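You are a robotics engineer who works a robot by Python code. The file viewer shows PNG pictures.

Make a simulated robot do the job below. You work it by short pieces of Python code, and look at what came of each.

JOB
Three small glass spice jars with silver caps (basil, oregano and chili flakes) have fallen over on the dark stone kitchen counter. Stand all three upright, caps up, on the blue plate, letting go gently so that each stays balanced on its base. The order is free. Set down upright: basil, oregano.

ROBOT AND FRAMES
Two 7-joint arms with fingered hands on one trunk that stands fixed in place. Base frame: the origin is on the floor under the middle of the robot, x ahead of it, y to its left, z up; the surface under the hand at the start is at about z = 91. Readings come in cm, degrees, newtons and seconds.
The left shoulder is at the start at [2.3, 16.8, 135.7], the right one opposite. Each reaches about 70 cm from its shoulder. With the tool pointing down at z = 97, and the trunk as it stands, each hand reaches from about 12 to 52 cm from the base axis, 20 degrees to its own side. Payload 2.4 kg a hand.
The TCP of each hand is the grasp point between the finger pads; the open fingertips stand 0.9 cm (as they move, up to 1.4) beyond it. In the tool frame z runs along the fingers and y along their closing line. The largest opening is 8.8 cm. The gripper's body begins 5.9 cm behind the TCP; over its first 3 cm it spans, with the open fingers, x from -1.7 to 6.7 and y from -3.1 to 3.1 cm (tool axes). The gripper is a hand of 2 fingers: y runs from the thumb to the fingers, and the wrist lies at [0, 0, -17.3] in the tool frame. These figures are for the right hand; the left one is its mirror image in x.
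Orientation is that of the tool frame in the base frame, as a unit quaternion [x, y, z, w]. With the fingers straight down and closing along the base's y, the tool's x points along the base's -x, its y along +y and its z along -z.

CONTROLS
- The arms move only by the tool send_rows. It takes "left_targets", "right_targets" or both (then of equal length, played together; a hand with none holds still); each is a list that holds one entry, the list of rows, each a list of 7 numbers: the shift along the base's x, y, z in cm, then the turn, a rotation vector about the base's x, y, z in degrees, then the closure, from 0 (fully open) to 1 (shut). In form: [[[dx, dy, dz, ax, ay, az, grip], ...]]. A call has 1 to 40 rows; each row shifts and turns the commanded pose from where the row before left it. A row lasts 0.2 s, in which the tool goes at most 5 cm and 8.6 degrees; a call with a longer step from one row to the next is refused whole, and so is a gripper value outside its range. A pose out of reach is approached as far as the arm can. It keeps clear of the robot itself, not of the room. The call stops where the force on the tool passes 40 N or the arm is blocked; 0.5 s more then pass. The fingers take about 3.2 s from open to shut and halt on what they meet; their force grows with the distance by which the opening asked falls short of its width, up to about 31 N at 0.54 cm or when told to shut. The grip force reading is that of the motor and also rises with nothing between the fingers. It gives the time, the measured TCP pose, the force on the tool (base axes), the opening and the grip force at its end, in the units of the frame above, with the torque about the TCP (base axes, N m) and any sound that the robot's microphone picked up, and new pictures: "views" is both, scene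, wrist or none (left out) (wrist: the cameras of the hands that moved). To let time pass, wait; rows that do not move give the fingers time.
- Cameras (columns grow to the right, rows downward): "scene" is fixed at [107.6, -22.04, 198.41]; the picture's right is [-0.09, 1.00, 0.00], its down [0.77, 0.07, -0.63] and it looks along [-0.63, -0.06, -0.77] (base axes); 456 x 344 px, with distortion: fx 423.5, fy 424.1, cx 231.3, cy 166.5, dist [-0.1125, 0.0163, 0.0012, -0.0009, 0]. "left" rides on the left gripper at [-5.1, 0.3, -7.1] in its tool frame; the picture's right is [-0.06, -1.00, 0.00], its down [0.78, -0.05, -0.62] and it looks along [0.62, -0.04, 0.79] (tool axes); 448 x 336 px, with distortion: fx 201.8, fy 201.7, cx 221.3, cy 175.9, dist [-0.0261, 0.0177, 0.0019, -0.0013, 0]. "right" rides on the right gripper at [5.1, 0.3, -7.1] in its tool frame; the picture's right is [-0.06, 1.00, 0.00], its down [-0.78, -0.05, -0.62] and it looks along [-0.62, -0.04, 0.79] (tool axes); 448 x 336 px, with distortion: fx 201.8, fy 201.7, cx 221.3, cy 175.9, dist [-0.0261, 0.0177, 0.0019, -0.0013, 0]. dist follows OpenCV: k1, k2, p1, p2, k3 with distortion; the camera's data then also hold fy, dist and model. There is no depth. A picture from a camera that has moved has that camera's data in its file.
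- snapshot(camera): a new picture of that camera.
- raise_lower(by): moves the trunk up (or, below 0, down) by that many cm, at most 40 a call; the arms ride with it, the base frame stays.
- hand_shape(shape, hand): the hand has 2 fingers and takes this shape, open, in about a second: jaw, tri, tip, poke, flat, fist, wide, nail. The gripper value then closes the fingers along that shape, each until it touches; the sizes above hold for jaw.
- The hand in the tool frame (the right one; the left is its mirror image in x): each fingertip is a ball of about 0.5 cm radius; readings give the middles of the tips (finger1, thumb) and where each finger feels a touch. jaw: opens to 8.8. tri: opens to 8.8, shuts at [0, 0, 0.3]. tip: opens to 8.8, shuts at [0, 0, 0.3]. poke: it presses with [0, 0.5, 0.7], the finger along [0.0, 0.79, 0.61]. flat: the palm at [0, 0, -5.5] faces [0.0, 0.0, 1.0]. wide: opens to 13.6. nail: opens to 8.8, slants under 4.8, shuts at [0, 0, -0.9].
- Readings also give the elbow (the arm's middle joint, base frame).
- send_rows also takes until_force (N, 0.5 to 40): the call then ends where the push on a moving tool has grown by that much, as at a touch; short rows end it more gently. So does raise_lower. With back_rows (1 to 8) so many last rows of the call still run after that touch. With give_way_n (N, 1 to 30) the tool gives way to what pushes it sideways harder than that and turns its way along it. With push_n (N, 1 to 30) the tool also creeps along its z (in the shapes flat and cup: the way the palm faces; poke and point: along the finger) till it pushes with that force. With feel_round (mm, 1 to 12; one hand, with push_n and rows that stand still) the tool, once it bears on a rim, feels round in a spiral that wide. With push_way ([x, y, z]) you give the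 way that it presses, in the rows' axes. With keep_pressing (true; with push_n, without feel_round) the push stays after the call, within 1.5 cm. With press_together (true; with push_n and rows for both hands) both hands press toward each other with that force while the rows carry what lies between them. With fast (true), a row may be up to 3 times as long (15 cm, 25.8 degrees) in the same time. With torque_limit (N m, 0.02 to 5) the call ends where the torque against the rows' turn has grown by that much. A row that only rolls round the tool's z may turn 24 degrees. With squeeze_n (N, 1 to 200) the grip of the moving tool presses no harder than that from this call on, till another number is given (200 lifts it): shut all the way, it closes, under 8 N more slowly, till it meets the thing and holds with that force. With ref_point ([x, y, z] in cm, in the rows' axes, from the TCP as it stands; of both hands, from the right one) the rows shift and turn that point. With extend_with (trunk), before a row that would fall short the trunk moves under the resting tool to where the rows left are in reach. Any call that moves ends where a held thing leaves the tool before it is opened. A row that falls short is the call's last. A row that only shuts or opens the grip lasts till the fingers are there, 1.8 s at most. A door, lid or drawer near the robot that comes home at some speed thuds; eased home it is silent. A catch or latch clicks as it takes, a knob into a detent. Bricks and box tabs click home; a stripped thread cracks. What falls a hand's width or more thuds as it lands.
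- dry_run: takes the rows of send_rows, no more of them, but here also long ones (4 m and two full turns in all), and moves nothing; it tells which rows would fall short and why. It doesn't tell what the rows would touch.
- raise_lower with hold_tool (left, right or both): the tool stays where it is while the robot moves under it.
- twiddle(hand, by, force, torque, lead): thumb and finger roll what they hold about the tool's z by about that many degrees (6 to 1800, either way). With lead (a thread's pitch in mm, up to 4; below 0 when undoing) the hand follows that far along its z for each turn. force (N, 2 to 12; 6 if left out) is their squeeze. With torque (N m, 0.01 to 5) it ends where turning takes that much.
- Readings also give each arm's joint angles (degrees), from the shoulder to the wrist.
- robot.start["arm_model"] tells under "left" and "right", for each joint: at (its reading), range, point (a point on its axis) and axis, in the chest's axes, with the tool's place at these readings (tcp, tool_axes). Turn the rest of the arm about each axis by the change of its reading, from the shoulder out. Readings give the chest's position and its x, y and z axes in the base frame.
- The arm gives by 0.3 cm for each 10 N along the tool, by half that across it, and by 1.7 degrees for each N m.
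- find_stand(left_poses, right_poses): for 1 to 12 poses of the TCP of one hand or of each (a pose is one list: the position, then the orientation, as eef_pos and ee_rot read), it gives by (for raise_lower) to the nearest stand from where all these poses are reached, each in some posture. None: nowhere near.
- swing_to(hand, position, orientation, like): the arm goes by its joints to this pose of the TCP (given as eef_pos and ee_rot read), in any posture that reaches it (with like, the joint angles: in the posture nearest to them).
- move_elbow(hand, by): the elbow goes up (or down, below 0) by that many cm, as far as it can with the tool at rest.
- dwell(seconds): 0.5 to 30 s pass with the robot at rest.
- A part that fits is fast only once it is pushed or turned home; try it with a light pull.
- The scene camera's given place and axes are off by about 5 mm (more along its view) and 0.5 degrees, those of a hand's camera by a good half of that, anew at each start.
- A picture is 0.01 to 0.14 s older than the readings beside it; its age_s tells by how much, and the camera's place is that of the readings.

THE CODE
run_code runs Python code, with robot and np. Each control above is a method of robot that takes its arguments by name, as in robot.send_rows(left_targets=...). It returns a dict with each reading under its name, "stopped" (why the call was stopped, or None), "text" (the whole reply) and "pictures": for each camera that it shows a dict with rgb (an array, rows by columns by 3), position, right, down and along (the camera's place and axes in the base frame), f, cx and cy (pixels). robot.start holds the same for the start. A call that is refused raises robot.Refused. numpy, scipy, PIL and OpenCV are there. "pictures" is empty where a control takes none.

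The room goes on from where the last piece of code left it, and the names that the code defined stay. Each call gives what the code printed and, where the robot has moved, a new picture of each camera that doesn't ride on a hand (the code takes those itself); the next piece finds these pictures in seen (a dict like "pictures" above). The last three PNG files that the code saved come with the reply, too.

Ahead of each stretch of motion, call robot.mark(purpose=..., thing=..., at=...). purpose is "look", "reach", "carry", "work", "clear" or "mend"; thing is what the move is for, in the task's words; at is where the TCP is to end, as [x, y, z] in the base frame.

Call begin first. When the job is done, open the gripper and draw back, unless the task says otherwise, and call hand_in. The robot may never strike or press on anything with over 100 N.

Request:
begin()

```text
The code runs in /workdir/runs/start0.
clock: 0.0
left_eef_pos: [35.16, -6.78, 126.2]
left_ee_rot: [0.0, 1.0, 0.001, -0.001]
left_force: [-0.2, 0.0, -0.9]
left_wrist_torque: [0.02, 0.03, 0.01]
left_opening: 8.79
left_finger_force: 0.0
left_shape: jaw
left_fingertips: [[-0.04, 4.87, 0.26], [-0.02, -4.92, 0.32]]
left_joint angles: [90.3, 5.5, -72.8, 89.4, -90.7, 107.1, -6.3]
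left_elbow: [29.39, 16.7, 136.22]
right_eef_pos: [25.46, -31.59, 134.11]
right_ee_rot: [0.001, 1.0, 0.001, -0.001]
right_force: [0.3, -1.1, -0.2]
right_wrist_torque: [0.01, 0.02, -0.01]
right_opening: 8.8
right_finger_force: 0.1
right_shape: jaw
right_fingertips: [[0.07, 4.91, 0.38], [0.03, -4.95, 0.28]]
right_joint angles: [15.1, 128.3, -3.0, 118.5, -51.0, 83.9, 110.3]
right_elbow: [0.88, -38.16, 152.4]
trunk travel left (down, up): [-58.6, 26.4]
chest position: [0.65, -0.2, 135.68]
chest axes: [[0.9999, 0.0, -0.0155], [0.0, 1.0, 0.0016], [0.0155, -0.0016, 0.9999]]
at 0 s; pictures: scene
```

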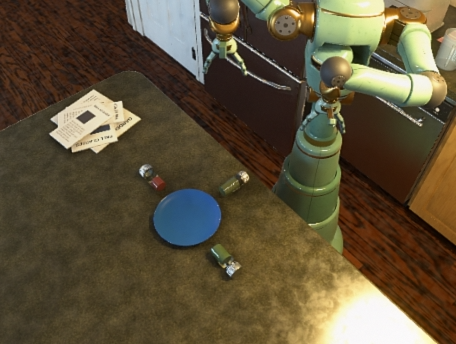

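```python
from PIL import Image
import cv2, json
print(robot.start.keys())
print(robot.start["arm_model"])
P={}
for c in ["scene","left","right"]:
    r=robot.snapshot(camera=c)
    p=r["pictures"][c]; P[c]=p
    print(c,{k:v for k,v in p.items() if k!='rgb'})
def save(p,name,box=None,s=3):
    im=Image.fromarray(p['rgb'] if isinstance(p,dict) else p)
    if box: im=im.crop(box)
    im=im.resize((im.width*s,im.height*s),Image.BICUBIC); im.save(name)
save(P['scene'],'s.png',(120,145,280,295),7)
save(P['left'],'l.png',None,2)
save(P['right'],'r.png',None,2)
```

```text
dict_keys(['stopped', 'text', 'clock', 'left_eef_pos', 'left_ee_rot', 'left_force', 'left_wrist_torque', 'left_opening', 'left_finger_force', 'left_shape', 'left_fingertips', 'left_joint angles', 'left_elbow', 'right_eef_pos', 'right_ee_rot', 'right_force', 'right_wrist_torque', 'right_opening', 'right_finger_force', 'right_shape', 'right_fingertips', 'right_joint angles', 'right_elbow', 'trunk travel left (down, up)', 'chest position', 'chest axes', 'pictures', 'arm_model'])
{'left': {'at': [90.29, 5.51, -72.8, 89.42, -90.75, 107.11, -6.27], 'range': [[-66.0, 170.0], [-23.0, 147.0], [-147.0, 147.0], [2.0, 144.0], [-164.0, 164.0], [-115.0, 115.0], [-172.0, 172.0]], 'point': [[1.65, 10.58, 0.02], [1.65, 16.99, 0.01], [9.72, 17.77, 0.07], [28.81, 16.98, 1.03], [32.34, 9.69, 3.42], [34.02, -6.43, 8.48], [34.12, -6.44, 2.98]], 'axis': [[0.0, -1.0, 0.0016], [-0.0077, 0.0016, 1.0], [-0.9954, -0.096, -0.0075], [0.0357, -0.2959, -0.9546], [-0.0995, 0.9494, -0.298], [0.9938, 0.1095, 0.017], [-0.0173, 0.002, 0.9998]], 'slides': [False, False, False, False, False, False, False], 'tcp': [34.32, -6.46, -8.83], 'tool_axes': [[-0.9999, -0.0002, -0.0173], [-0.0002, 1.0, -0.002], [0.0173, -0.002, -0.9998]]}, 'right': {'at':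 [15.08, 128.29, -3.01, 118.5, -51.0, 83.95, 110.33], 'range': [[-66.0, 170.0], [-23.0, 147.0], [-147.0, 147.0], [2.0, 144.0], [-164.0, 164.0], [-115.0, 115.0], [-172.0, 172.0]], 'point': [[1.65, -10.16, 0.05], [1.65, -16.57, 0.06], [0.33, -22.93, 4.92], [-0.08, -37.86, 16.87], [8.27, -37.03, 17.89], [24.12, -31.16, 16.36], [24.21, -31.17, 10.86]], 'axis': [[0.0, -1.0, 0.0016], [-0.9649, -0.0004, -0.2627], [-0.1628, -0.784, 0.599], [-0.1552, 0.6199, 0.7691], [0.9339, 0.3458, -0.0902], [-0.3479, 0.9375, -0.0077], [0.017, -0.0019, -0.9999]], 'slides': [False, False, False, False, False, False, False], 'tcp': [24.41, -31.19, -0.95], 'tool_axes': [[-0.9999, -0.0006, -0.017], [-0.0005, 1.0, -0.0019], [0.017, -0.0019, -0.9999]]}}
scene {'position': array([107.6 , -22.04, 198.41]), 'right': array([-0.0898,  0.996 ,  0.    ]), 'down': array([ 0.7698,  0.0694, -0.6345]), 'along': array([-0.632 , -0.057 , -0.7729]), 'f': 423.5, 'cx': 231.3, 'cy': 166.5, 'fy': 424.1, 'dist': array([-0.1125,  0.0163,  0.0012, -0.0009,  0.    ]), 'model': 'radial', 'age_s': 0.093}
left {'position': array([ 40.24,  -6.68, 133.15]), 'right': array([ 0.0614, -0.9981, -0.0013]), 'down': array([-0.7839, -0.0491,  0.6189]), 'along': array([-0.6179, -0.037 , -0.7855]), 'f': 201.8, 'cx': 221.3, 'cy': 175.9, 'fy': 201.7, 'dist': array([-0.0261,  0.0177,  0.0019, -0.0013,  0.    ]), 'model': 'radial', 'age_s': 0.044}
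right {'position': array([ 20.34, -31.29, 141.35]), 'right': array([0.063 , 0.998 , 0.0015]), 'down': array([ 0.7843, -0.0504,  0.6183]), 'along': array([ 0.6172, -0.0379, -0.7859]), 'f': 201.8, 'cx': 221.3, 'cy': 175.9, 'fy': 201.7, 'dist': array([-0.0261,  0.0177,  0.0019, -0.0013,  0.    ]), 'model': 'radial', 'age_s': 0.044}
at 0 s; pictures: s.png, l.png, r.png
```

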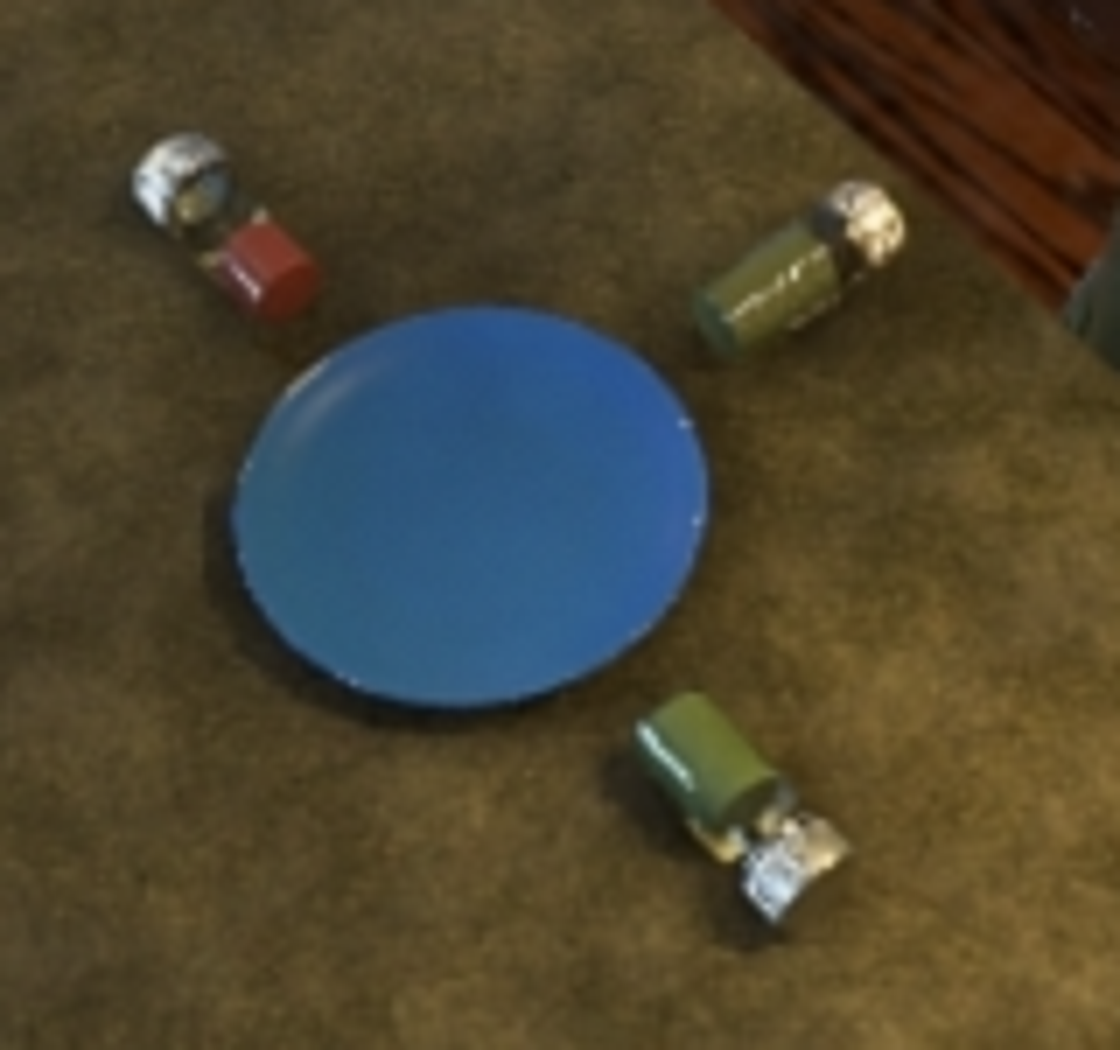

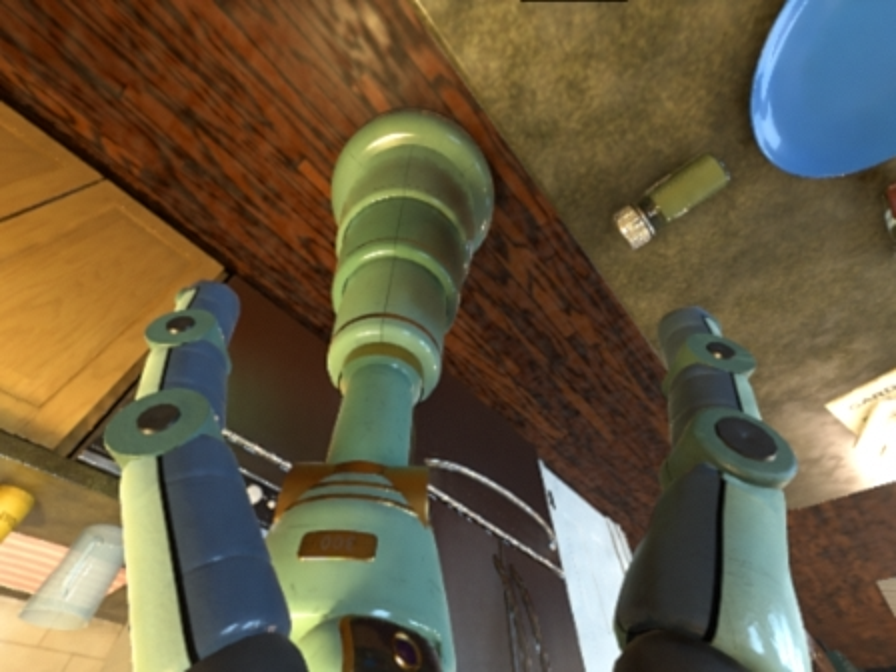

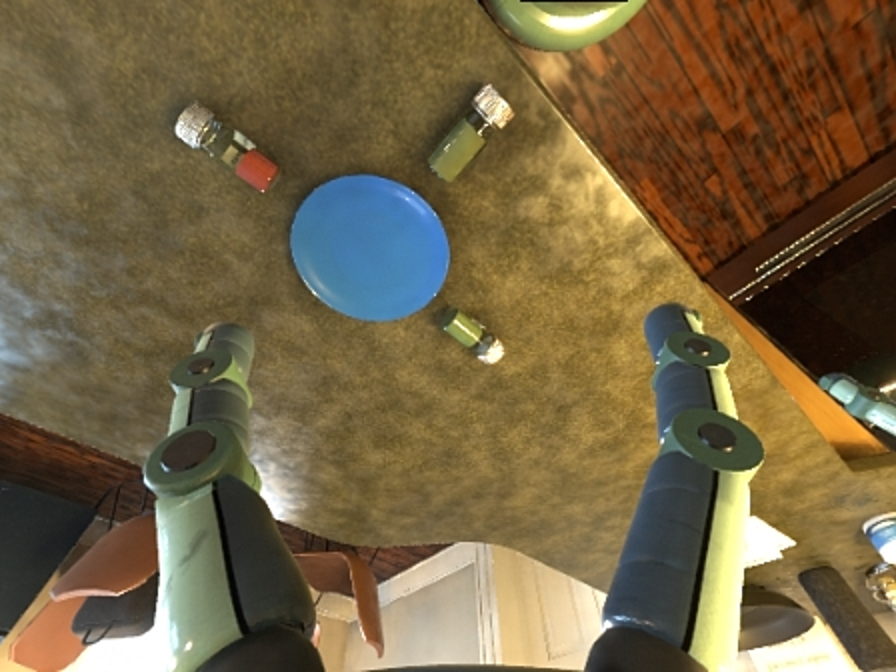

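```python
from scipy.spatial.transform import Rotation as Rot
from PIL import ImageDraw
def Kof(p): return np.array([[p['f'],0,p['cx']],[0,p['fy'],p['cy']],[0,0,1.]])
def Rof(p):
    M=np.array([p['right'],p['down'],p['along']]); u,s,vt=np.linalg.svd(M); return u@vt
def ray(p,uv):
    n=cv2.undistortPoints(np.array([[uv]],float),Kof(p),np.array(p['dist']))[0,0]
    d=Rof(p).T@np.array([n[0],n[1],1]); return np.array(p['position']),d/np.linalg.norm(d)
def onz(p,uv,z):
    o,d=ray(p,uv); return o+d*(z-o[2])/d[2]
def proj(p,X):
    X=np.atleast_2d(np.array(X,float)); Xc=(X-p['position'])@Rof(p).T
    return cv2.projectPoints(Xc,np.zeros(3),np.zeros(3),Kof(p),np.array(p['dist']))[0][:,0]
def tri(obs):
    A=np.zeros((3,3));b=np.zeros(3)
    for p,uv in obs:
        o,d=ray(p,uv);M=np.eye(3)-np.outer(d,d);A+=M;b+=M@o
    X=np.linalg.solve(A,b)
    return X,[np.round(proj(p,X)[0]-uv,1) for p,uv in obs]
save(P['right'],'r.png',(80,30,270,190),6)
save(P['left'],'l.png',(298,0,448,140),6)
```

```text
at 0 s; pictures: r.png, l.png
```

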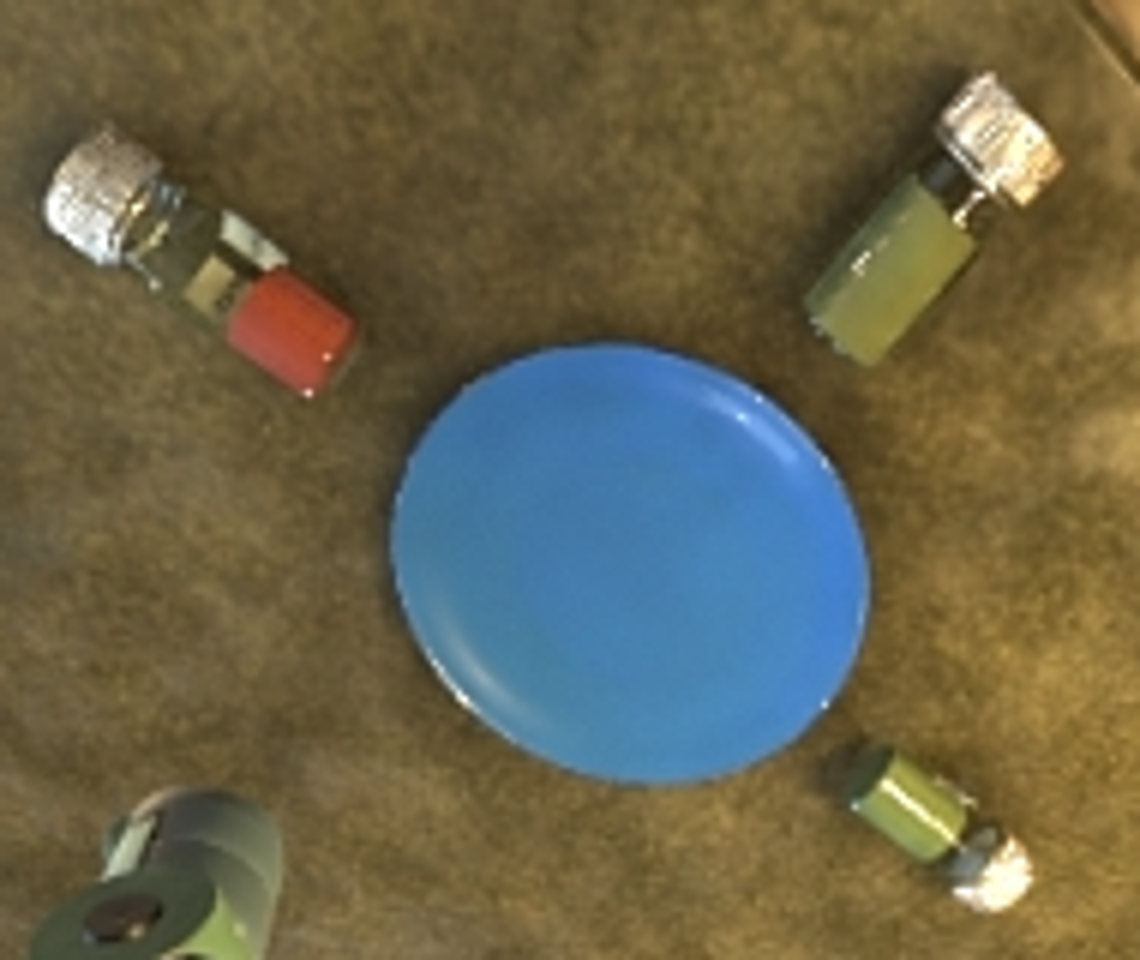

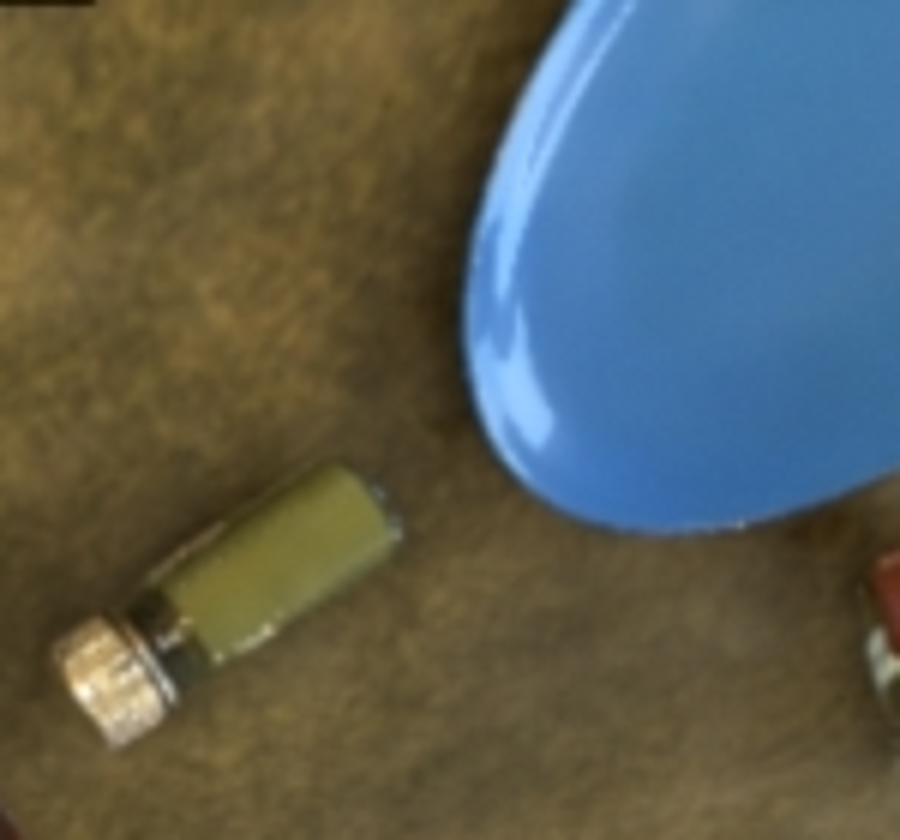

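```python
S=lambda x,y:np.array([120+x/7-.5,145+y/7-.5])
Rr=lambda x,y:np.array([80+x/6-.5,30+y/6-.5])
L=lambda x,y:np.array([298+x/6-.5,y/6-.5])
ps,pr,pl=P['scene'],P['right'],P['left']
pts={
'chili cap':[(ps,S(182,183)),(pr,Rr(103,197))],
'chili fill':[(ps,S(269,270)),(pr,Rr(292,331))],
'A cap':[(ps,S(860,223)),(pr,Rr(1000,140)),(pl,L(114,681))],
'A fill':[(ps,S(768,291)),(pr,Rr(890,270)),(pl,L(280,562))],
'B cap':[(ps,S(793,865)),(pr,Rr(990,872))],
'B fill':[(ps,S(707,762)),(pr,Rr(908,804))]}
for k,v in pts.items(): print(k,*tri(v))
# plate rim
from scipy.optimize import least_squares
def plate_contour(p):
    im=p['rgb'].astype(float)
    m=cv2.resize(im[...,2]-im[...,0],None,fx=4,fy=4,interpolation=cv2.INTER_CUBIC)
    m=(m>22).astype(np.uint8)
    cs,_=cv2.findContours(m,cv2.RETR_EXTERNAL,cv2.CHAIN_APPROX_NONE)
    return [ (c[:,0]+.5)/4-.5 for c in cs if len(c)>300]
cont={}
for n,p,c0 in [('s',ps,(187,217)),('r',pr,(185,123)),('l',pl,(420,40))]:
    cs=plate_contour(p); c=min(cs,key=lambda c:np.linalg.norm(c.mean(0)-c0))
    c=c[(c[:,0]<445)&(c[:,1]>2)][::6]; cont[n]=(p,c)
def res(x):
    out=[]
    for n,(p,c) in cont.items():
        for uv in c:
            out.append(np.linalg.norm(onz(p,uv,x[2])[:2]-x[:2])-x[3])
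    return np.array(out)
f=least_squares(res,[40,-40,93,10],loss='soft_l1',f_scale=.2);print(f.x,np.std(f.fun))
```

```text
chili cap [ 25.87512499 -57.2524286   93.66191974] [array([-1.1, -0.6]), array([2.2, 0.2])]
chili fill [ 30.57363483 -52.20825255  93.79360861] [array([-1. , -0.5]), array([1.7, 0. ])]
A cap [ 26.27523879 -26.2954659   94.18616334] [array([-1.2,  0.5]), array([1.1, 1.3]), array([-1.3,  1.9])]
A fill [ 30.24938632 -30.14485699  94.05040352] [array([-1.6,  0.4]), array([1.3, 1.8]), array([-2.3,  2.6])]
B cap [ 57.34467051 -26.42365009  94.24432705] [array([-1.,  0.]), array([ 0.9, -0.1])]
B fill [ 53.15399772 -30.24738791  94.03109632] [array([-1.2, -0. ]), array([ 1.1, -0.2])]
[ 41.73278765 -41.51194201  93.63133494   9.82265487] 0.26326676548531946
at 0 s; pictures: none, as the robot has not moved
```

```python
am=robot.start['arm_model']['right']
q0=np.array(am['at']);lim=np.array(am['range']);JP=np.array(am['point']);JA=np.array(am['axis']);JA/=np.linalg.norm(JA,axis=1)[:,None]
chP=np.array(robot.start['chest position']);chR=np.array(robot.start['chest axes']).T
def fk(q,dz=0,full=False):
    R=np.eye(3);t=np.zeros(3);pts=[]
    for i in range(7):
        pts.append(R@JP[i]+t)
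        Ri=cv2.Rodrigues(JA[i]*np.radians(q[i]-q0[i]))[0]
        t=R@(JP[i]-Ri@JP[i])+t;R=R@Ri
    W=lambda p:chR@p+chP+[0,0,dz]
    pos=W(R@np.array(am['tcp'])+t);Rt=chR@R@np.array(am['tool_axes']).T
    if full:return pos,Rt,[W(p) for p in pts]
    return pos,Rt
print(fk(q0,0,True))
for uv in [(150,80),(250,175),(340,255),(430,340)]: print('edge',onz(ps,uv,91.5))
Z=np.array([0,0,1.])
def hd(h): return np.array([np.cos(np.radians(h)),np.sin(np.radians(h)),0])
def toolR(head,down,camup):
    # tool z has heading 'head', 'down' degrees under horizontal; camup=+1: tool x up
    d=np.radians(down);z=hd(head)*np.cos(d)-Z*np.sin(d);x=camup*(hd(head)*np.sin(d)+Z*np.cos(d))
    return np.column_stack([x,np.cross(z,x),z])
def ik(pos,R,qi,dz=0,w=0.003):
    def r(q):
        p,Rq=fk(q,dz);return np.r_[p-pos,30*Rot.from_matrix(Rq@R.T).as_rotvec(),w*(q-qi)]
    f=least_squares(r,np.clip(qi,lim[:,0]+3.1,lim[:,1]-3.1),bounds=(lim[:,0]+3,lim[:,1]-3))
    return f.x,np.linalg.norm(f.fun[:6])
# sizes
for n,a,b in [('chili len',Rr(62,160),Rr(338,368)),('A len',Rr(1030,112),Rr(835,335)),('A cap w',Rr(955,98),Rr(1045,188)),('A fill w',Rr(848,243),Rr(922,312)),('chili fill w',Rr(320,293),Rr(266,370))]:
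    print(n,onz(pr,a,93.5),onz(pr,b,93.5),np.linalg.norm(onz(pr,a,93.5)-onz(pr,b,93.5)))
print('B',onz(ps,S(660,718),93.5),onz(ps,S(815,888),93.5))
save(ps,'s.png',None,3)
```

```text
(array([ 25.042834, -31.38848 , 134.301836]), array([[-1.00006351e+00, -5.29400000e-04,  1.49985000e-03],
       [-5.72800000e-04,  1.00000304e+00, -3.00160000e-04],
       [-1.50081000e-03, -2.92060000e-04, -1.00006655e+00]]), [array([  2.30061 , -10.36008 , 135.688164]), array([  2.300765, -16.770096, 135.687907]), array([  1.056227, -23.137872, 140.557705]), array([  0.831493, -38.086992, 152.488977]), array([  9.196468, -37.258624, 153.380778]), array([ 25.021168, -31.386176, 151.614648]), array([ 25.025909, -31.387376, 146.113787])])
edge [-21.09031811 -66.01049871  91.5       ]
edge [ 23.16074011 -23.61904147  91.5       ]
edge [49.50964763  3.49496414 91.5       ]
edge [72.08966392 25.28186485 91.5       ]
chili len [ 24.64446071 -58.68463067  93.5       ] [ 32.02910581 -51.43002826  93.5       ] 10.351919593349823
A len [ 25.35453697 -25.44584682  93.5       ] [ 32.09041097 -32.54173936  93.5       ] 9.783848399190148
A cap w [ 24.79848389 -27.97274478  93.5       ] [ 27.67311117 -24.86632278  93.5       ] 4.232415337817734
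A fill w [ 29.00126454 -31.85238652  93.5       ] [ 31.4843605  -29.27662599  93.5       ] 3.5777517826139826
chili fill w [ 29.39230998 -51.24152791  93.5       ] [ 31.91293346 -54.18337057  93.5       ] 3.8740135549178896
B [ 51.09068176 -32.02371455  93.5       ] [ 57.83854945 -25.27648675  93.5       ]
at 0 s; pictures: s.png
```

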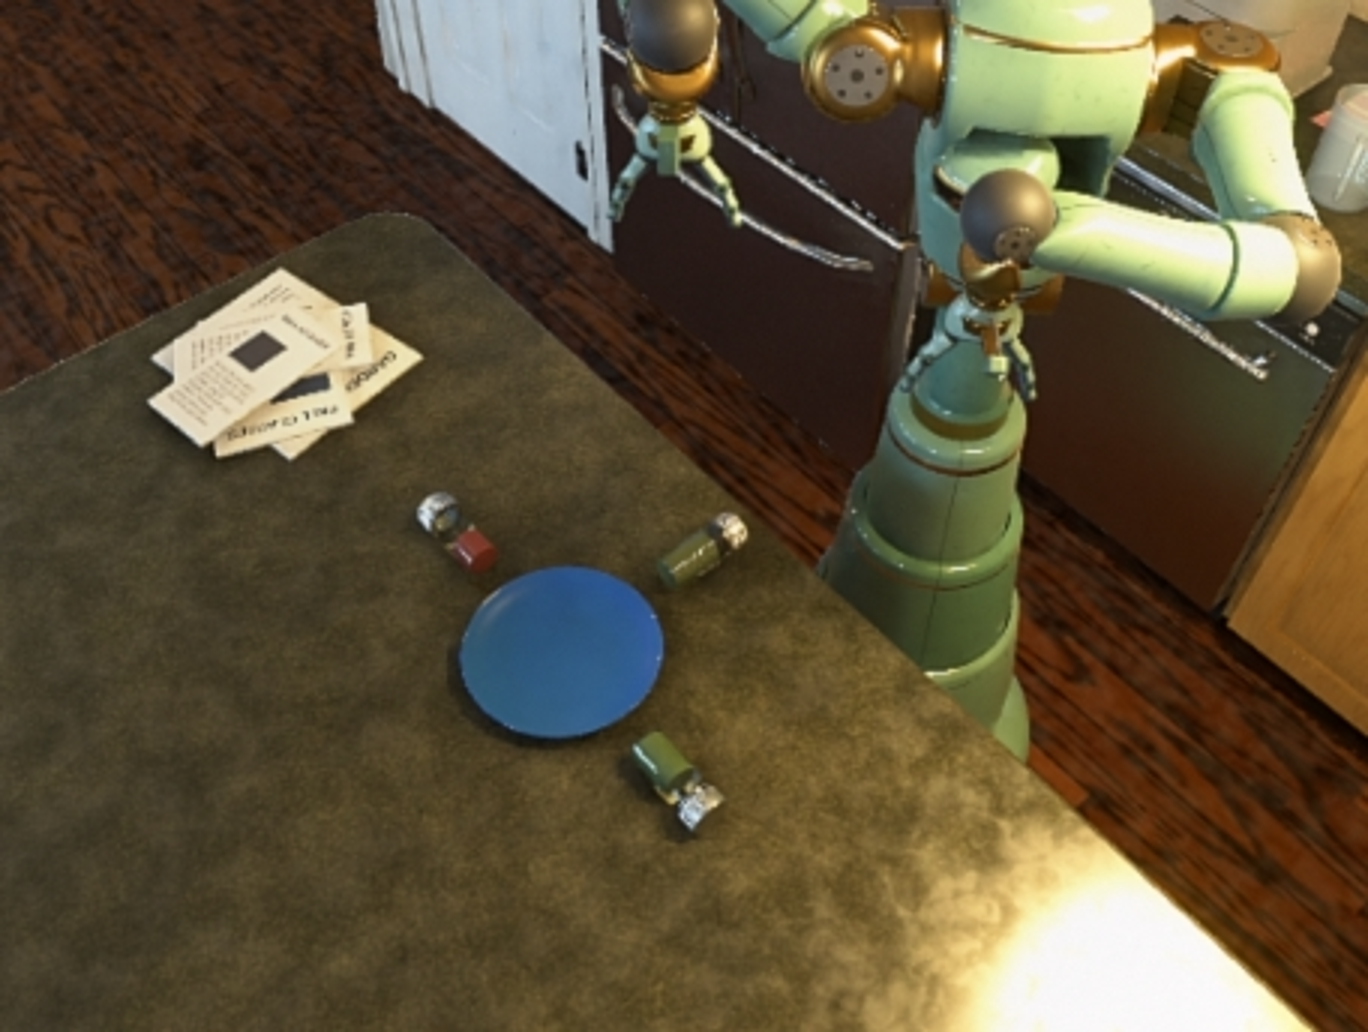

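```python
def pose(p,R): return [float(v) for v in p]+[float(v) for v in Rot.from_matrix(R).as_quat()]
def pickR(ah,th,phi=0,camcap=1):
    a=hd(ah); t=np.radians(th)
    z=-Z*np.cos(t)-a*np.sin(t); x=camcap*(a*np.cos(t)-Z*np.sin(t))
    return Rot.from_rotvec(a*np.radians(phi)).as_matrix()@np.column_stack([x,np.cross(z,x),z])
B=np.array([54.6,-28.8,93.4])
for th in [-10,0,10,20,30,45]:
    for phi in [0,-10,-15,-20]:
        R=pickR(43,th,phi); w=B-17.3*R[:,2]
        r=robot.find_stand(right_poses=[pose(B,R)])
        print(th,phi,np.round(w,1),round(np.linalg.norm(w[:2]-[2.3,-16.8]),1),r['text'][:200].replace('\n',' '))
```

```text
-10 0 [ 52.4 -30.8 110.4] 52.0 by: -30.0
-10 -10 [ 50.4 -28.7 110.2] 49.5 by: -30.0
-10 -15 [ 49.4 -27.6 109.9] 48.3 by: -30.0
-10 -20 [ 48.4 -26.6 109.4] 47.2 by: -30.0
0 0 [ 54.6 -28.8 110.7] 53.7 by: None
0 -10 [ 52.6 -26.6 110.4] 51.2 by: -30.0
0 -15 [ 51.5 -25.5 110.1] 50.0 by: -30.0
0 -20 [ 50.6 -24.5 109.7] 48.9 by: -30.0
10 0 [ 56.8 -26.8 110.4] 55.4 by: None
10 -10 [ 54.8 -24.6 110.2] 53.1 by: None
10 -15 [ 53.8 -23.5 109.9] 51.9 by: -30.0
10 -20 [ 52.8 -22.5 109.4] 50.8 by: -30.0
20 0 [ 58.9 -24.8 109.7] 57.2 by: None
20 -10 [ 57.  -22.7 109.4] 55.0 by: None
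20 -15 [ 56.1 -21.7 109.1] 54.0 by: None
20 -20 [ 55.1 -20.7 108.7] 53.0 by: None
30 0 [ 60.9 -22.9 108.4] 58.9 by: None
30 -10 [ 59.2 -21.  108.2] 57.0 by: None
30 -15 [ 58.3 -20.1 107.9] 56.1 by: None
30 -20 [ 57.4 -19.2 107.5] 55.2 by: None
45 0 [ 63.5 -20.5 105.6] 61.4 by: None
45 -10 [ 62.1 -18.9 105.4] 59.8 by: None
45 -15 [ 61.4 -18.1 105.2] 59.1 by: None
45 -20 [ 60.7 -17.4 104.9] 58.4 by: None
at 0 s; pictures: scene
```

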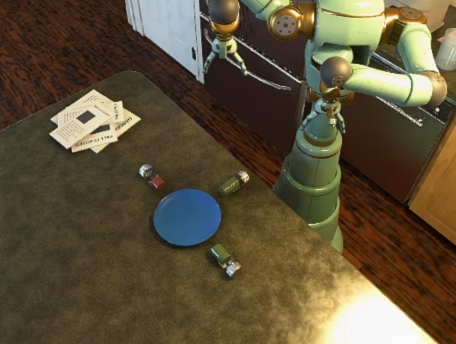

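```python
from scipy.interpolate import PchipInterpolator, CubicSpline
from scipy.spatial.transform import Slerp
np.set_printoptions(precision=2,suppress=True)
last=robot.start
def cur(): return np.array(last['right_eef_pos'],float),Rot.from_quat(last['right_ee_rot']).as_matrix()
def rows_from(fn,g0,g1=None,vmax=3.5,wmax=7.5,gspan=(0,1),nmin=2,ramp=2.5):
    # fn(s)->(pos,R), s in 0..1; eased rows
    if g1 is None:g1=g0
    ss=np.linspace(0,1,301);PP=[fn(s) for s in ss]
    c=[0]
    for (p,R),(p2,R2) in zip(PP,PP[1:]):
        c.append(c[-1]+max(np.linalg.norm(p2-p)/vmax,np.degrees(Rot.from_matrix(R2@R.T).magnitude())/wmax,1e-9))
    c=np.array(c);n=nmin
    while True:
        k=np.arange(n)+1;v=np.minimum(1,np.minimum(k,n+1-k)/(ramp+.5))
        if v.sum()>=c[-1]:break
        n+=1
    u=np.r_[0,np.cumsum(v)]/v.sum();sk=np.interp(u*c[-1],c,ss)
    Q=[fn(s) for s in sk];rows=[]
    for i in range(n):
        g=g0+(g1-g0)*np.clip(((i+1)/n-gspan[0])/(gspan[1]-gspan[0]),0,1)
        rows.append([float(x) for x in np.r_[Q[i+1][0]-Q[i][0],np.degrees(Rot.from_matrix(Q[i+1][1]@Q[i][1].T).as_rotvec()),g]])
    return rows,Q
def line(p0,R0,p1,R1):
    sl=Slerp([0,1],Rot.from_matrix([R0,R1]));p0=np.array(p0,float);p1=np.array(p1,float)
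    return lambda s:(p0+(p1-p0)*s,sl(np.clip(s,0,1)).as_matrix())
def show(r):
    for k in ['stopped','clock','right_eef_pos','right_ee_rot','right_force','right_wrist_torque','right_opening','right_finger_force','right_fingertips','right_joint angles','right_elbow','chest position']: print(k,r.get(k))
def send(rows,**kw):
    global last
    last=robot.send_rows(right_targets=[rows],**kw);print(last['text']);return last
def sim(Q,q,dz=0,every=3):
    for i,(p,R) in enumerate(Q):
        q,e=ik(p,R,q,dz);_,_,pts=fk(q,dz,True)
        if i%every==0 or i==len(Q)-1: print(i,p,np.round(q),round(e,2),'elb',np.round(pts[3]),'wr',np.round(pts[5]))
    return q
GA=np.array([28.9,-29.1,93.5]);RA=pickR(134.5,30)
preA=GA-9*RA[:,2]
rows1,Q1=rows_from(line(*cur(),preA,RA),0,0.2)
print(len(rows1));q=sim(Q1,q0)
print(robot.dry_run(right_targets=[rows1])['text'])
def carry_fn(p0,R0,ah,th,phi,p1,h1,down1,lift,zover):
    # tool-x heading from ah to h1, pitch from th (toward the base) to -(90-down1)
    R0m=pickR(ah,th,phi);dR=Rot.from_matrix(R0@R0m.T).as_rotvec()
    sm=lambda x:(lambda t:t*t*(3-2*t))(np.clip(x,0,1))
    def fn(s):
        u=np.clip((s-0.12)/0.88,0,1);u=0.5*u+0.5*sm(u)
        R=Rot.from_rotvec(dR*(1-u)).as_matrix()@pickR(ah+(h1-ah)*u,th+(-(90-down1)-th)*u,phi*(1-u))
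        xy=p0[:2]+(p1[:2]-p0[:2])*sm((s-.12)/.85)
        z=PchipInterpolator([0,.12,.35,.7,1],[p0[2],p0[2]+lift*.55,p0[2]+lift,p0[2]+lift,p1[2]+zover])(s)
        return np.r_[xy,z],R
    return fn
rows2,Q2=rows_from(carry_fn(GA,RA,134.5,30,0,np.array([45,-41.5,97]),300,30,10,4),1)
print(len(rows2));q=sim(Q2,q)
```

```text
12
0 [ 25.46 -31.59 134.11] [ 14. 128.  -3. 117. -51.  84. 110.] 0.0 elb [  1. -38. 152.] wr [ 25. -32. 151.]
3 [ 25.52 -30.45 127.55] [ 13. 127. -11. 131. -64.  67. 128.] 0.0 elb [  2. -39. 152.] wr [ 24. -30. 145.]
6 [ 25.6  -28.74 117.7 ] [  -4.  111.   -8.  141. -103.   64.  169.] 0.78 elb [  6. -42. 145.] wr [ 23. -27. 134.]
9 [ 25.69 -27.03 107.86] [ -10.   57.  -11.  141. -152.   99.  169.] 0.22 elb [  2. -39. 120.] wr [ 21. -22. 124.]
12 [ 25.75 -25.89 101.29] [ -13.   49.  -12.  131. -161.   92.  169.] 4.34 elb [  1. -37. 117.] wr [ 22. -23. 119.]
right hand would fall short: row 7, 8 (row 7: joint 4, 7 at its end (1 is at the shoulder); short by 2.2 cm and 4.0 degrees; another posture of the arm reaches the last pose; with extend_with the robot looks for a place from which the rows are in reach)
right fingertips at the last pose, as now bent (base frame): [[29.2, -22.5, 101.1], [22.2, -29.3, 101.2]]
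29
0 [ 28.9 -29.1  93.5] [  -4.   50.  -25.  108. -161.   73.  169.] 4.51 elb [  3. -37. 117.] wr [ 25. -26. 110.]
3 [ 28.94 -29.13  99.75] [  -8.   52.  -18.  121. -161.   83.  169.] 1.84 elb [  2. -38. 118.] wr [ 24. -25. 116.]
6 [ 30.39 -30.25 102.92] [  -5.   62.  -16.  121. -140.   78.  149.] 0.0 elb [  4. -40. 122.] wr [ 26. -28. 119.]
9 [ 32.49 -31.86 103.5 ] [   9.   62.  -20.  108. -123.   82.  119.] 0.0 elb [  7. -40. 123.] wr [ 30. -32. 121.]
12 [ 34.78 -33.63 103.5 ] [  25.   56.  -29.   92. -120.   94.   91.] 0.0 elb [ 11. -38. 122.] wr [ 36. -33. 121.]
15 [ 37.14 -35.45 103.5 ] [  39.   50.  -40.   76. -126.  102.   67.] 0.0 elb [ 16. -36. 122.] wr [ 41. -33. 120.]
18 [ 39.48 -37.25 103.5 ] [  49.   44.  -51.   65. -136.  102.   46.] 0.0 elb [ 19. -34. 123.] wr [ 44. -31. 119.]
21 [ 41.7  -38.96 103.48] [  53.   42.  -60.   62. -145.   98.   31.] 0.0 elb [ 20. -33. 123.] wr [ 44. -29. 118.]
24 [ 43.66 -40.47 102.98] [  53.   44.  -69.   65. -156.   89.   23.] 0.0 elb [ 20. -34. 123.] wr [ 43. -28. 115.]
27 [ 44.95 -41.46 101.71] [  60.   48.  -95.   70. -161.   75.   30.] 0.0 elb [ 19. -35. 125.] wr [ 39. -28. 111.]
29 [ 45.  -41.5 101. ] [  69.   47. -115.   72. -161.   69.   40.] 0.0 elb [ 21. -35. 127.] wr [ 38. -29. 110.]
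at 0 s; pictures: scene
```

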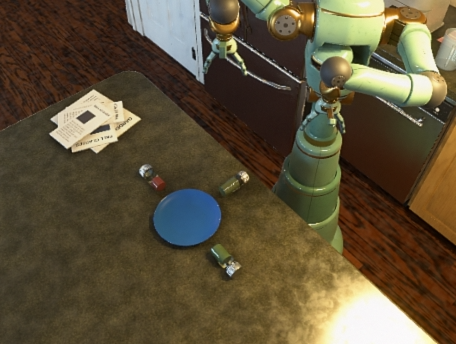

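```python
def ik_sw(pos,R,sw,qi,dz=0):
    # sw: elbow swivel, 0 = straight down, 90 = out to the right, 180 = up
    sh=np.array([2.3,-16.8,135.7+dz]);w=pos-17.3*R[:,2];n=(w-sh)/np.linalg.norm(w-sh)
    d=-Z+n*n[2];d/=np.linalg.norm(d);o=np.cross(d,n)
    e=d*np.cos(np.radians(sw))+o*np.sin(np.radians(sw));D=np.linalg.norm(w-sh)
    l1,l2=27.2,25.15;aa=(l1*l1-l2*l2+D*D)/(2*D);hh=np.sqrt(max(l1*l1-aa*aa,0));E=sh+n*aa+e*hh
    def r(q):
        p,Rq,pts=fk(q,dz,True);return np.r_[p-pos,30*Rot.from_matrix(Rq@R.T).as_rotvec(),.2*(pts[3]-E)]
    f=least_squares(r,qi,method='lm');q=(f.x+180)%360-180
    return q,np.linalg.norm(f.fun),E
def table(name,pos,R,dz=0):
    print(name,'dz',dz,'D',np.linalg.norm(pos-17.3*R[:,2]-[2.3,-16.8,135.7+dz]).round(1))
    qi=np.array([10,30,-30,90,-150,70,100.])
    for sw in [20,45,70,90,110,130]:
        q,e,E=ik_sw(pos,R,sw,qi,dz);qi=q.copy()
        if q[5]<0: q[4]+=180;q[5]*=-1;q[6]+=180;q=(q+180)%360-180
        q2=q.copy();q2[4]+=180;q2[5]*=-1;q2[6]+=180;q2=(q2+180)%360-180
        m=lambda q:int(min((q-lim[:,0]).min(),(lim[:,1]-q).min()))
        print('  ',sw,np.round(q),m(q),'|',np.round(q2[4:]),m(q2),'e',round(e,1),np.round(E))
table('A pick30',GA,RA)
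table('A pre',preA,RA)
table('A pick20',GA,pickR(134.5,20))
table('A place -45',np.array([45,-41.5,97]),pickR(-45,-60))
table('A place 0',np.array([45,-41.5,97]),pickR(0,-60))
GC=np.array([28.6,-54.4,93.5])
table('C pick',GC,pickR(226,30),-20)
table('C place',np.array([40,-44.5,97]),pickR(5,-60),-20)
table('B pick',B,pickR(43,5,-17),-20)
table('B place',np.array([40,-38.5,97]),pickR(-60,-85),-20)
```

```text
A pick30 dz 0 D 34.6
   20 [-15.  12.   4. 109. 170.  73. 138.] -6 | [-10. -73. -42.] 34 e 0.0 [ -2. -22. 109.]
   45 [-14.  31. -12. 109. 178.  75. 160.] -13 | [ -2. -75. -20.] 34 e 0.0 [ -1. -30. 112.]
   70 [  -3.   49.  -34.  109. -174.   75. -178.] -10 | [  6. -75.   2.] 34 e 0.0 [  3. -36. 117.]
   90 [  17.   60.  -64.  109. -168.   72. -161.] -4 | [ 12. -72.  19.] 34 e 0.0 [  8. -39. 121.]
   110 [  49.   61. -104.  109. -164.   68. -144.] 0 | [ 16. -68.  36.] 34 e 0.0 [ 13. -39. 125.]
   130 [  74.   53. -138.  109. -160.   63. -126.] 3 | [ 20. -63.  54.] 9 e 0.0 [ 19. -37. 129.]
A pre dz 0 D 26.2
   20 [-20.  14.  -0. 132. 170.  92. 141.] -5 | [-10. -92. -39.] 11 e 0.0 [ -4. -24. 110.]
   45 [-17.  36. -14. 132. 180.  94. 165.] -15 | [ -0. -94. -15.] 11 e 0.0 [ -2. -32. 114.]
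   70 [  -4.   56.  -35.  132. -170.   92. -172.] -6 | [ 10. -92.   8.] 11 e 0.0 [  3. -38. 119.]
   90 [  26.   67.  -71.  132. -164.   88. -154.] 0 | [ 16. -88.  26.] 11 e 0.0 [  9. -41. 124.]
   110 [  71.   65. -122.  132. -158.   82. -136.] 5 | [ 22. -82.  44.] 11 e 0.0 [ 14. -40. 130.]
   130 [  94.   52. -151.  132. -155.   74. -118.] -4 | [ 25. -74.  62.] -4 e 0.0 [ 20. -37. 134.]
A pick20 dz 0 D 35.2
   20 [ -11.   12.    7.  107. -180.   82.  132.] -15 | [  0. -82. -48.] 32 e 0.0 [ -0. -23. 109.]
   45 [ -10.   32.   -9.  107. -169.   80.  153.] -5 | [ 11. -80. -27.] 34 e 0.0 [  0. -31. 112.]
   70 [  -2.   50.  -30.  107. -160.   75.  174.] -1 | [ 20. -75.  -6.] 36 e 0.0 [  4. -37. 117.]
   90 [  17.   61.  -59.  107. -154.   68. -170.] 2 | [ 26. -68.  10.] 36 e 0.0 [  8. -39. 122.]
   110 [  51.   64. -101.  107. -150.   60. -154.] 14 | [ 30. -60.  26.] 36 e 0.0 [ 13. -40. 126.]
   130 [  78.   56. -138.  107. -148.   51. -136.] 9 | [ 32. -51.  44.] 9 e 0.0 [ 18. -38. 130.]
A place -45 dz 0 D 46.2
   20 [ 13.  17.   6.  68. 147.  39. -31.] 17 | [-33. -39. 149.] 22 e 0.0 [ 11. -25. 111.]
   45 [ 15.  31. -15.  68. 153.  46. -12.] 10 | [-27. -46. 168.] 3 e 0.0 [ 10. -30. 113.]
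   70 [ 22.  42. -41.  68. 162.  52.   6.] 2 | [ -18.  -52. -174.] -2 e 0.0 [ 12. -34. 117.]
   90 [ 35.  49. -67.  68. 170.  54.  20.] -5 | [ -10.  -54. -160.] 11 e 0.0 [ 14. -35. 120.]
   110 [ 51.  50. -96.  68. 178.  56.  34.] -13 | [  -2.  -56. -146.] 25 e 0.0 [ 17. -36. 123.]
   130 [  66.   47. -124.   68. -174.   55.   48.] -9 | [   6.  -55. -132.] 22 e 0.0 [ 20. -35. 126.]
A place 0 dz 0 D 47.8
   20 [  12.   23.   24.   60. -114.   36. -151.] 21 | [ 66. -36.  29.] 45 e 0.0 [ 10. -28. 112.]
   45 [   9.   34.    3.   60.  -99.   24. -143.] 28 | [ 81. -24.  37.] 57 e 0.0 [  8. -32. 114.]
   70 [  11.   46.  -20.   60.  -77.   11. -145.] 27 | [103. -11.  35.] 58 e 0.0 [  8. -36. 117.]
   90 [ 20.  54. -44.  60.  16.   4. 140.] 32 | [-164.   -4.  -40.] 0 e 0.0 [ 10. -38. 120.]
   110 [ 35.  59. -74.  60.  81.  13.  91.] 58 | [-99. -13. -89.] 58 e 0.0 [ 12. -39. 123.]
   130 [  54.   59. -108.   60.   99.   23.   91.] 38 | [-81. -23. -89.] 38 e 0.0 [ 15. -39. 125.]
C pick dz -20 D 48.8
   20 [  22.   55.   40.   54. -127.  111.   -1.] 3 | [  53. -111.  179.] -7 e 0.0 [  9. -40. 103.]
   45 [  10.   64.   28.   54. -104.  101.    5.] 14 | [  76. -101. -175.] -3 e 0.0 [  6. -42. 105.]
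   70 [ -1.  74.  16.  54. -82.  89.   5.] 26 | [  98.  -89. -175.] -2 e 0.0 [  5. -43. 109.]
   90 [ -9.  82.   6.  54. -64.  80.   2.] 35 | [ 116.  -80. -178.] -5 e 0.0 [  4. -44. 112.]
   110 [-35.  91.  14.  54. -45.  72.  -3.] 30 | [135. -72. 177.] -4 e 0.0 [  5. -44. 115.]
   130 [-30. 100.  -8.  54. -24.  67. -11.] 35 | [156. -67. 169.] 3 e 0.0 [  7. -44. 118.]
C place dz -20 D 38.2
   20 [   8.   32.   40.   98. -123.   73. -123.] 41 | [ 57. -73.  57.] 42 e 0.0 [  7. -33.  94.]
   45 [  -6.   47.   31.   98. -111.   55. -113.] 45 | [ 69. -55.  67.] 45 e 0.0 [  3. -38.  98.]
   70 [ -21.   63.   27.   98. -101.   37. -106.] 44 | [ 79. -37.  74.] 44 e 0.0 [  0. -41. 104.]
   90 [ -42.   76.   32.   98.  -91.   21. -102.] 24 | [ 89. -21.  78.] 24 e 0.0 [  0. -43. 110.]
   110 [-123.   84.   99.   98.  -65.    6. -117.] -57 | [115.  -6.  63.] -57 e 0.0 [  2. -44. 116.]
   130 [171.  74. 150.  98.  81.  11. 110.] -2 | [-99. -11. -70.] -2 e 0.0 [  6. -43. 121.]
B pick dz -20 D 50.8
   20 [  66.   14.  -16.   39. -175.   94. -136.] -11 | [  5. -94.  44.] 20 e 0.0 [ 27. -23. 107.]
   45 [  70.   21.  -40.   39. -151.   92. -127.] 12 | [ 29. -92.  53.] 23 e 0.0 [ 27. -25. 108.]
   70 [  77.   26.  -67.   39. -128.   86. -121.] 29 | [ 52. -86.  59.] 29 e 0.0 [ 27. -26. 111.]
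   90 [  84.   27.  -89.   39. -110.   80. -117.] 35 | [ 70. -80.  63.] 35 e 0.0 [ 27. -27. 113.]
   110 [  91.   26. -111.   39.  -91.   73. -116.] 35 | [ 89. -73.  64.] 35 e 0.0 [ 28. -26. 115.]
   130 [  97.   23. -132.   39.  -72.   66. -117.] 14 | [108. -66.  63.] 14 e 0.0 [ 28. -25. 117.]
B place dz -20 D 34.5
   20 [  7.  18.   1. 110. 125.  70. -29.] 34 | [-55. -70. 151.] 20 e 0.0 [  8. -25.  90.]
   45 [ 10.  37. -16. 110. 135.  86. -15.] 28 | [-45. -86. 165.] 6 e 0.0 [  8. -32.  94.]
   70 [ 23.  54. -41. 110. 150.  99.   2.] 14 | [ -30.  -99. -178.] -6 e 0.0 [ 11. -38. 100.]
   90 [ 49.  63. -76. 110. 164. 106.  18.] 0 | [ -16. -106. -162.] 8 e 0.0 [ 14. -40. 106.]
   110 [  82.   61. -118.  110. -180.  108.   35.] -15 | [   0. -108. -145.] 6 e 0.0 [ 17. -39. 112.]
   130 [ 103.   50. -147.  110. -164.  106.   53.] 0 | [  16. -106. -127.] 0 e 0.0 [ 21. -37. 117.]
at 0 s; pictures: none, as the robot has not moved
```

```python
preA=GA-9*RA[:,2]
for sw in [70,90,105]:
    qA,e,E=ik_sw(preA,RA,sw,np.array([10,62,-52,132,13,-90,17.]))
    print(sw,qA,e)
    for s in np.linspace(0,1,9):
        p,R,pts=fk(q0+(qA-q0)*s,0,True);print('   ',p,R[:,2],pts[3])
```

```text
70 [ -3.98  56.46 -35.11 132.08   9.55 -92.3    8.07] 0.007342286754079369
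    [ 25.04 -31.39 134.3 ] [ 0. -0. -1.] [  0.83 -38.09 152.49]
    [ 29.58 -26.26 130.81] [ 0.2   0.39 -0.9 ] [  2.28 -40.52 148.91]
    [ 33.82 -22.54 129.67] [ 0.41  0.64 -0.65] [  3.47 -42.31 144.91]
    [ 37.72 -21.55 128.97] [ 0.64  0.68 -0.37] [  4.35 -43.42 140.61]
    [ 40.66 -23.13 126.66] [ 0.84  0.51 -0.21] [  4.86 -43.83 136.13]
    [ 41.54 -25.84 121.64] [ 0.95  0.23 -0.23] [  5.   -43.51 131.62]
    [ 39.38 -27.86 114.42] [ 0.91 -0.05 -0.41] [  4.75 -42.48 127.22]
    [ 33.87 -27.92 106.86] [ 0.7  -0.26 -0.67] [  4.14 -40.78 123.07]
    [ 25.75 -25.89 101.29] [ 0.35 -0.36 -0.87] [  3.2  -38.44 119.3 ]
90 [ 26.21  67.34 -71.49 132.08  16.43 -88.04  26.38] 0.008057635125024285
    [ 25.04 -31.39 134.3 ] [ 0. -0. -1.] [  0.83 -38.09 152.49]
    [ 28.9  -27.34 130.89] [ 0.2   0.38 -0.9 ] [  1.28 -40.31 149.24]
    [ 32.9  -24.55 129.45] [ 0.42  0.61 -0.67] [  1.9  -42.02 145.73]
    [ 36.67 -24.   128.12] [ 0.64  0.63 -0.43] [  2.7  -43.19 142.07]
    [ 39.42 -25.27 125.08] [ 0.82  0.48 -0.3 ] [  3.66 -43.79 138.34]
    [ 40.15 -26.99 119.63] [ 0.91  0.23 -0.35] [  4.76 -43.82 134.63]
    [ 38.04 -27.82 112.57] [ 0.85 -0.01 -0.52] [  5.98 -43.3  131.04]
    [ 32.95 -27.27 105.78] [ 0.65 -0.2  -0.74] [  7.27 -42.25 127.63]
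    [ 25.75 -25.89 101.29] [ 0.35 -0.36 -0.87] [  8.6  -40.72 124.48]
105 [  60.75   67.09 -110.57  132.07   20.55  -83.54   39.79] 0.008290137022131439
    [ 25.04 -31.39 134.3 ] [ 0. -0. -1.] [  0.83 -38.09 152.49]
    [ 28.26 -28.26 130.79] [ 0.21  0.39 -0.9 ] [  0.28 -40.43 148.91]
    [ 32.   -26.03 129.03] [ 0.44  0.61 -0.66] [  0.4 -42.2 145.1]
    [ 35.63 -25.45 127.12] [ 0.65  0.63 -0.43] [  1.22 -43.35 141.28]
    [ 38.28 -25.88 123.4 ] [ 0.81  0.48 -0.33] [  2.69 -43.88 137.66]
    [ 38.97 -26.13 117.49] [ 0.87  0.28 -0.41] [  4.73 -43.81 134.44]
    [ 36.9  -25.68 110.53] [ 0.8   0.08 -0.6 ] [  7.22 -43.21 131.76]
    [ 32.09 -25.17 104.5 ] [ 0.6  -0.12 -0.79] [ 10.02 -42.14 129.72]
    [ 25.75 -25.89 101.29] [ 0.35 -0.36 -0.87] [ 12.99 -40.68 128.41]
at 0 s; pictures: none, as the robot has not moved
```

```python
robot.mark(purpose="reach",thing="oregano jar",at=[float(v) for v in GA])
pp=pose(preA,RA)
last=robot.swing_to(hand="right",position=pp[:3],orientation=pp[3:],like=[20,66,-64,132,15,-89,23])
print(last['text'])
p1=robot.snapshot(camera='right')['pictures']['right'];save(p1,'r.png',None,3)
```

```text
clock: 4.1
left_eef_pos: [35.14, -6.79, 126.24]
left_ee_rot: [0.0, 1.0, 0.001, -0.001]
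left_force: [-0.3, 0.8, 1.1]
left_wrist_torque: [0.0, -0.01, -0.01]
left_opening: 8.79
left_finger_force: 0.1
left_shape: jaw
left_fingertips: [[-0.04, 4.87, 0.26], [-0.02, -4.92, 0.32]]
left_joint angles: [90.5, 5.4, -72.7, 89.3, -90.6, 107.3, -6.2]
left_elbow: [29.33, 16.8, 136.23]
right_eef_pos: [25.63, -26.01, 101.28]
right_ee_rot: [0.371, 0.892, -0.101, 0.237]
right_force: [-0.4, 1.0, -0.1]
right_wrist_torque: [0.02, 0.0, 0.0]
right_opening: 8.8
right_finger_force: 0.1
right_shape: jaw
right_fingertips: [[0.07, 4.91, 0.38], [-0.01, -4.99, 0.3]]
right_joint angles: [17.5, 66.1, -61.7, 133.0, 15.0, -89.8, 22.7]
right_elbow: [7.57, -40.32, 123.17]
trunk travel left (down, up): [-58.6, 26.4]
chest position: [0.68, -0.16, 135.58]
chest axes: [[0.9999, 0.0, -0.0158], [0.0, 1.0, 0.0014], [0.0158, -0.0014, 0.9999]]
at 4 s; pictures: scene, r.png
```

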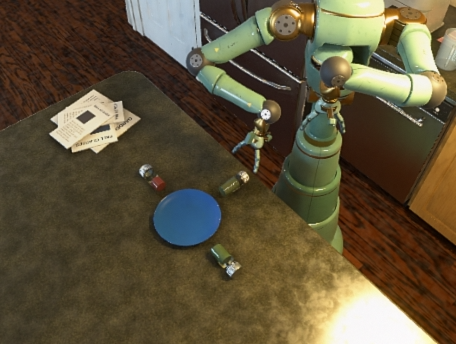

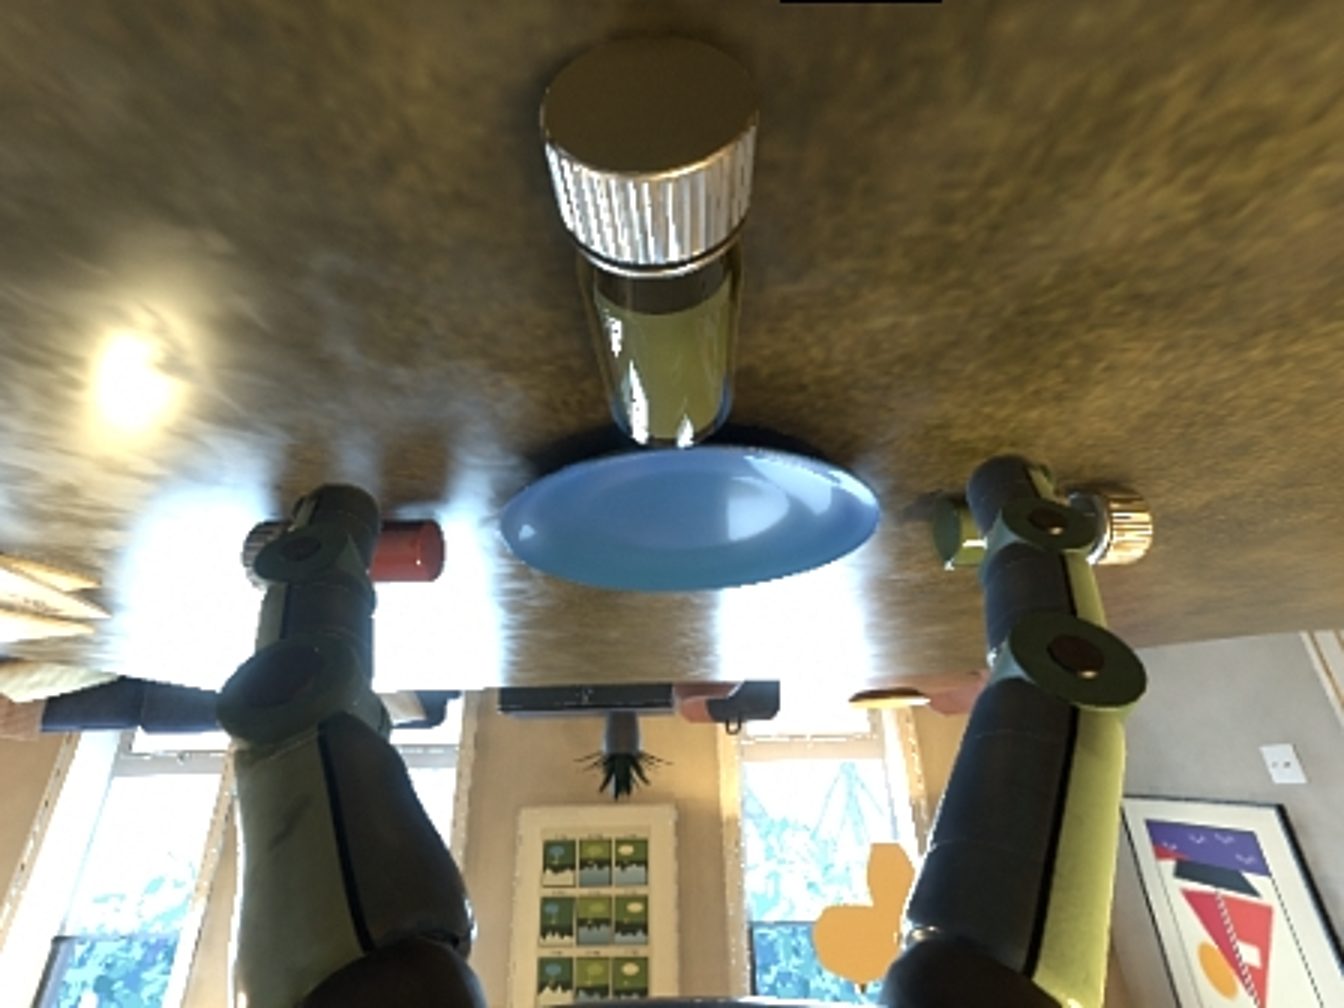

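```python
def gam(p,g=0.6): return (255*(p['rgb']/255.)**g).astype(np.uint8)
save(gam(p1),'r.png',(150,0,310,210),6)
print({k:v for k,v in p1.items() if k!='rgb'})
```

```text
{'position': array([ 20.38, -19.85, 104.95]), 'right': array([0.75, 0.66, 0.03]), 'down': array([ 0.23, -0.3 ,  0.93]), 'along': array([ 0.62, -0.69, -0.38]), 'f': 201.8, 'cx': 221.3, 'cy': 175.9, 'fy': 201.7, 'dist': array([-0.03,  0.02,  0.  , -0.  ,  0.  ]), 'model': 'radial', 'age_s': 0.031}
at 4 s; pictures: r.png
```

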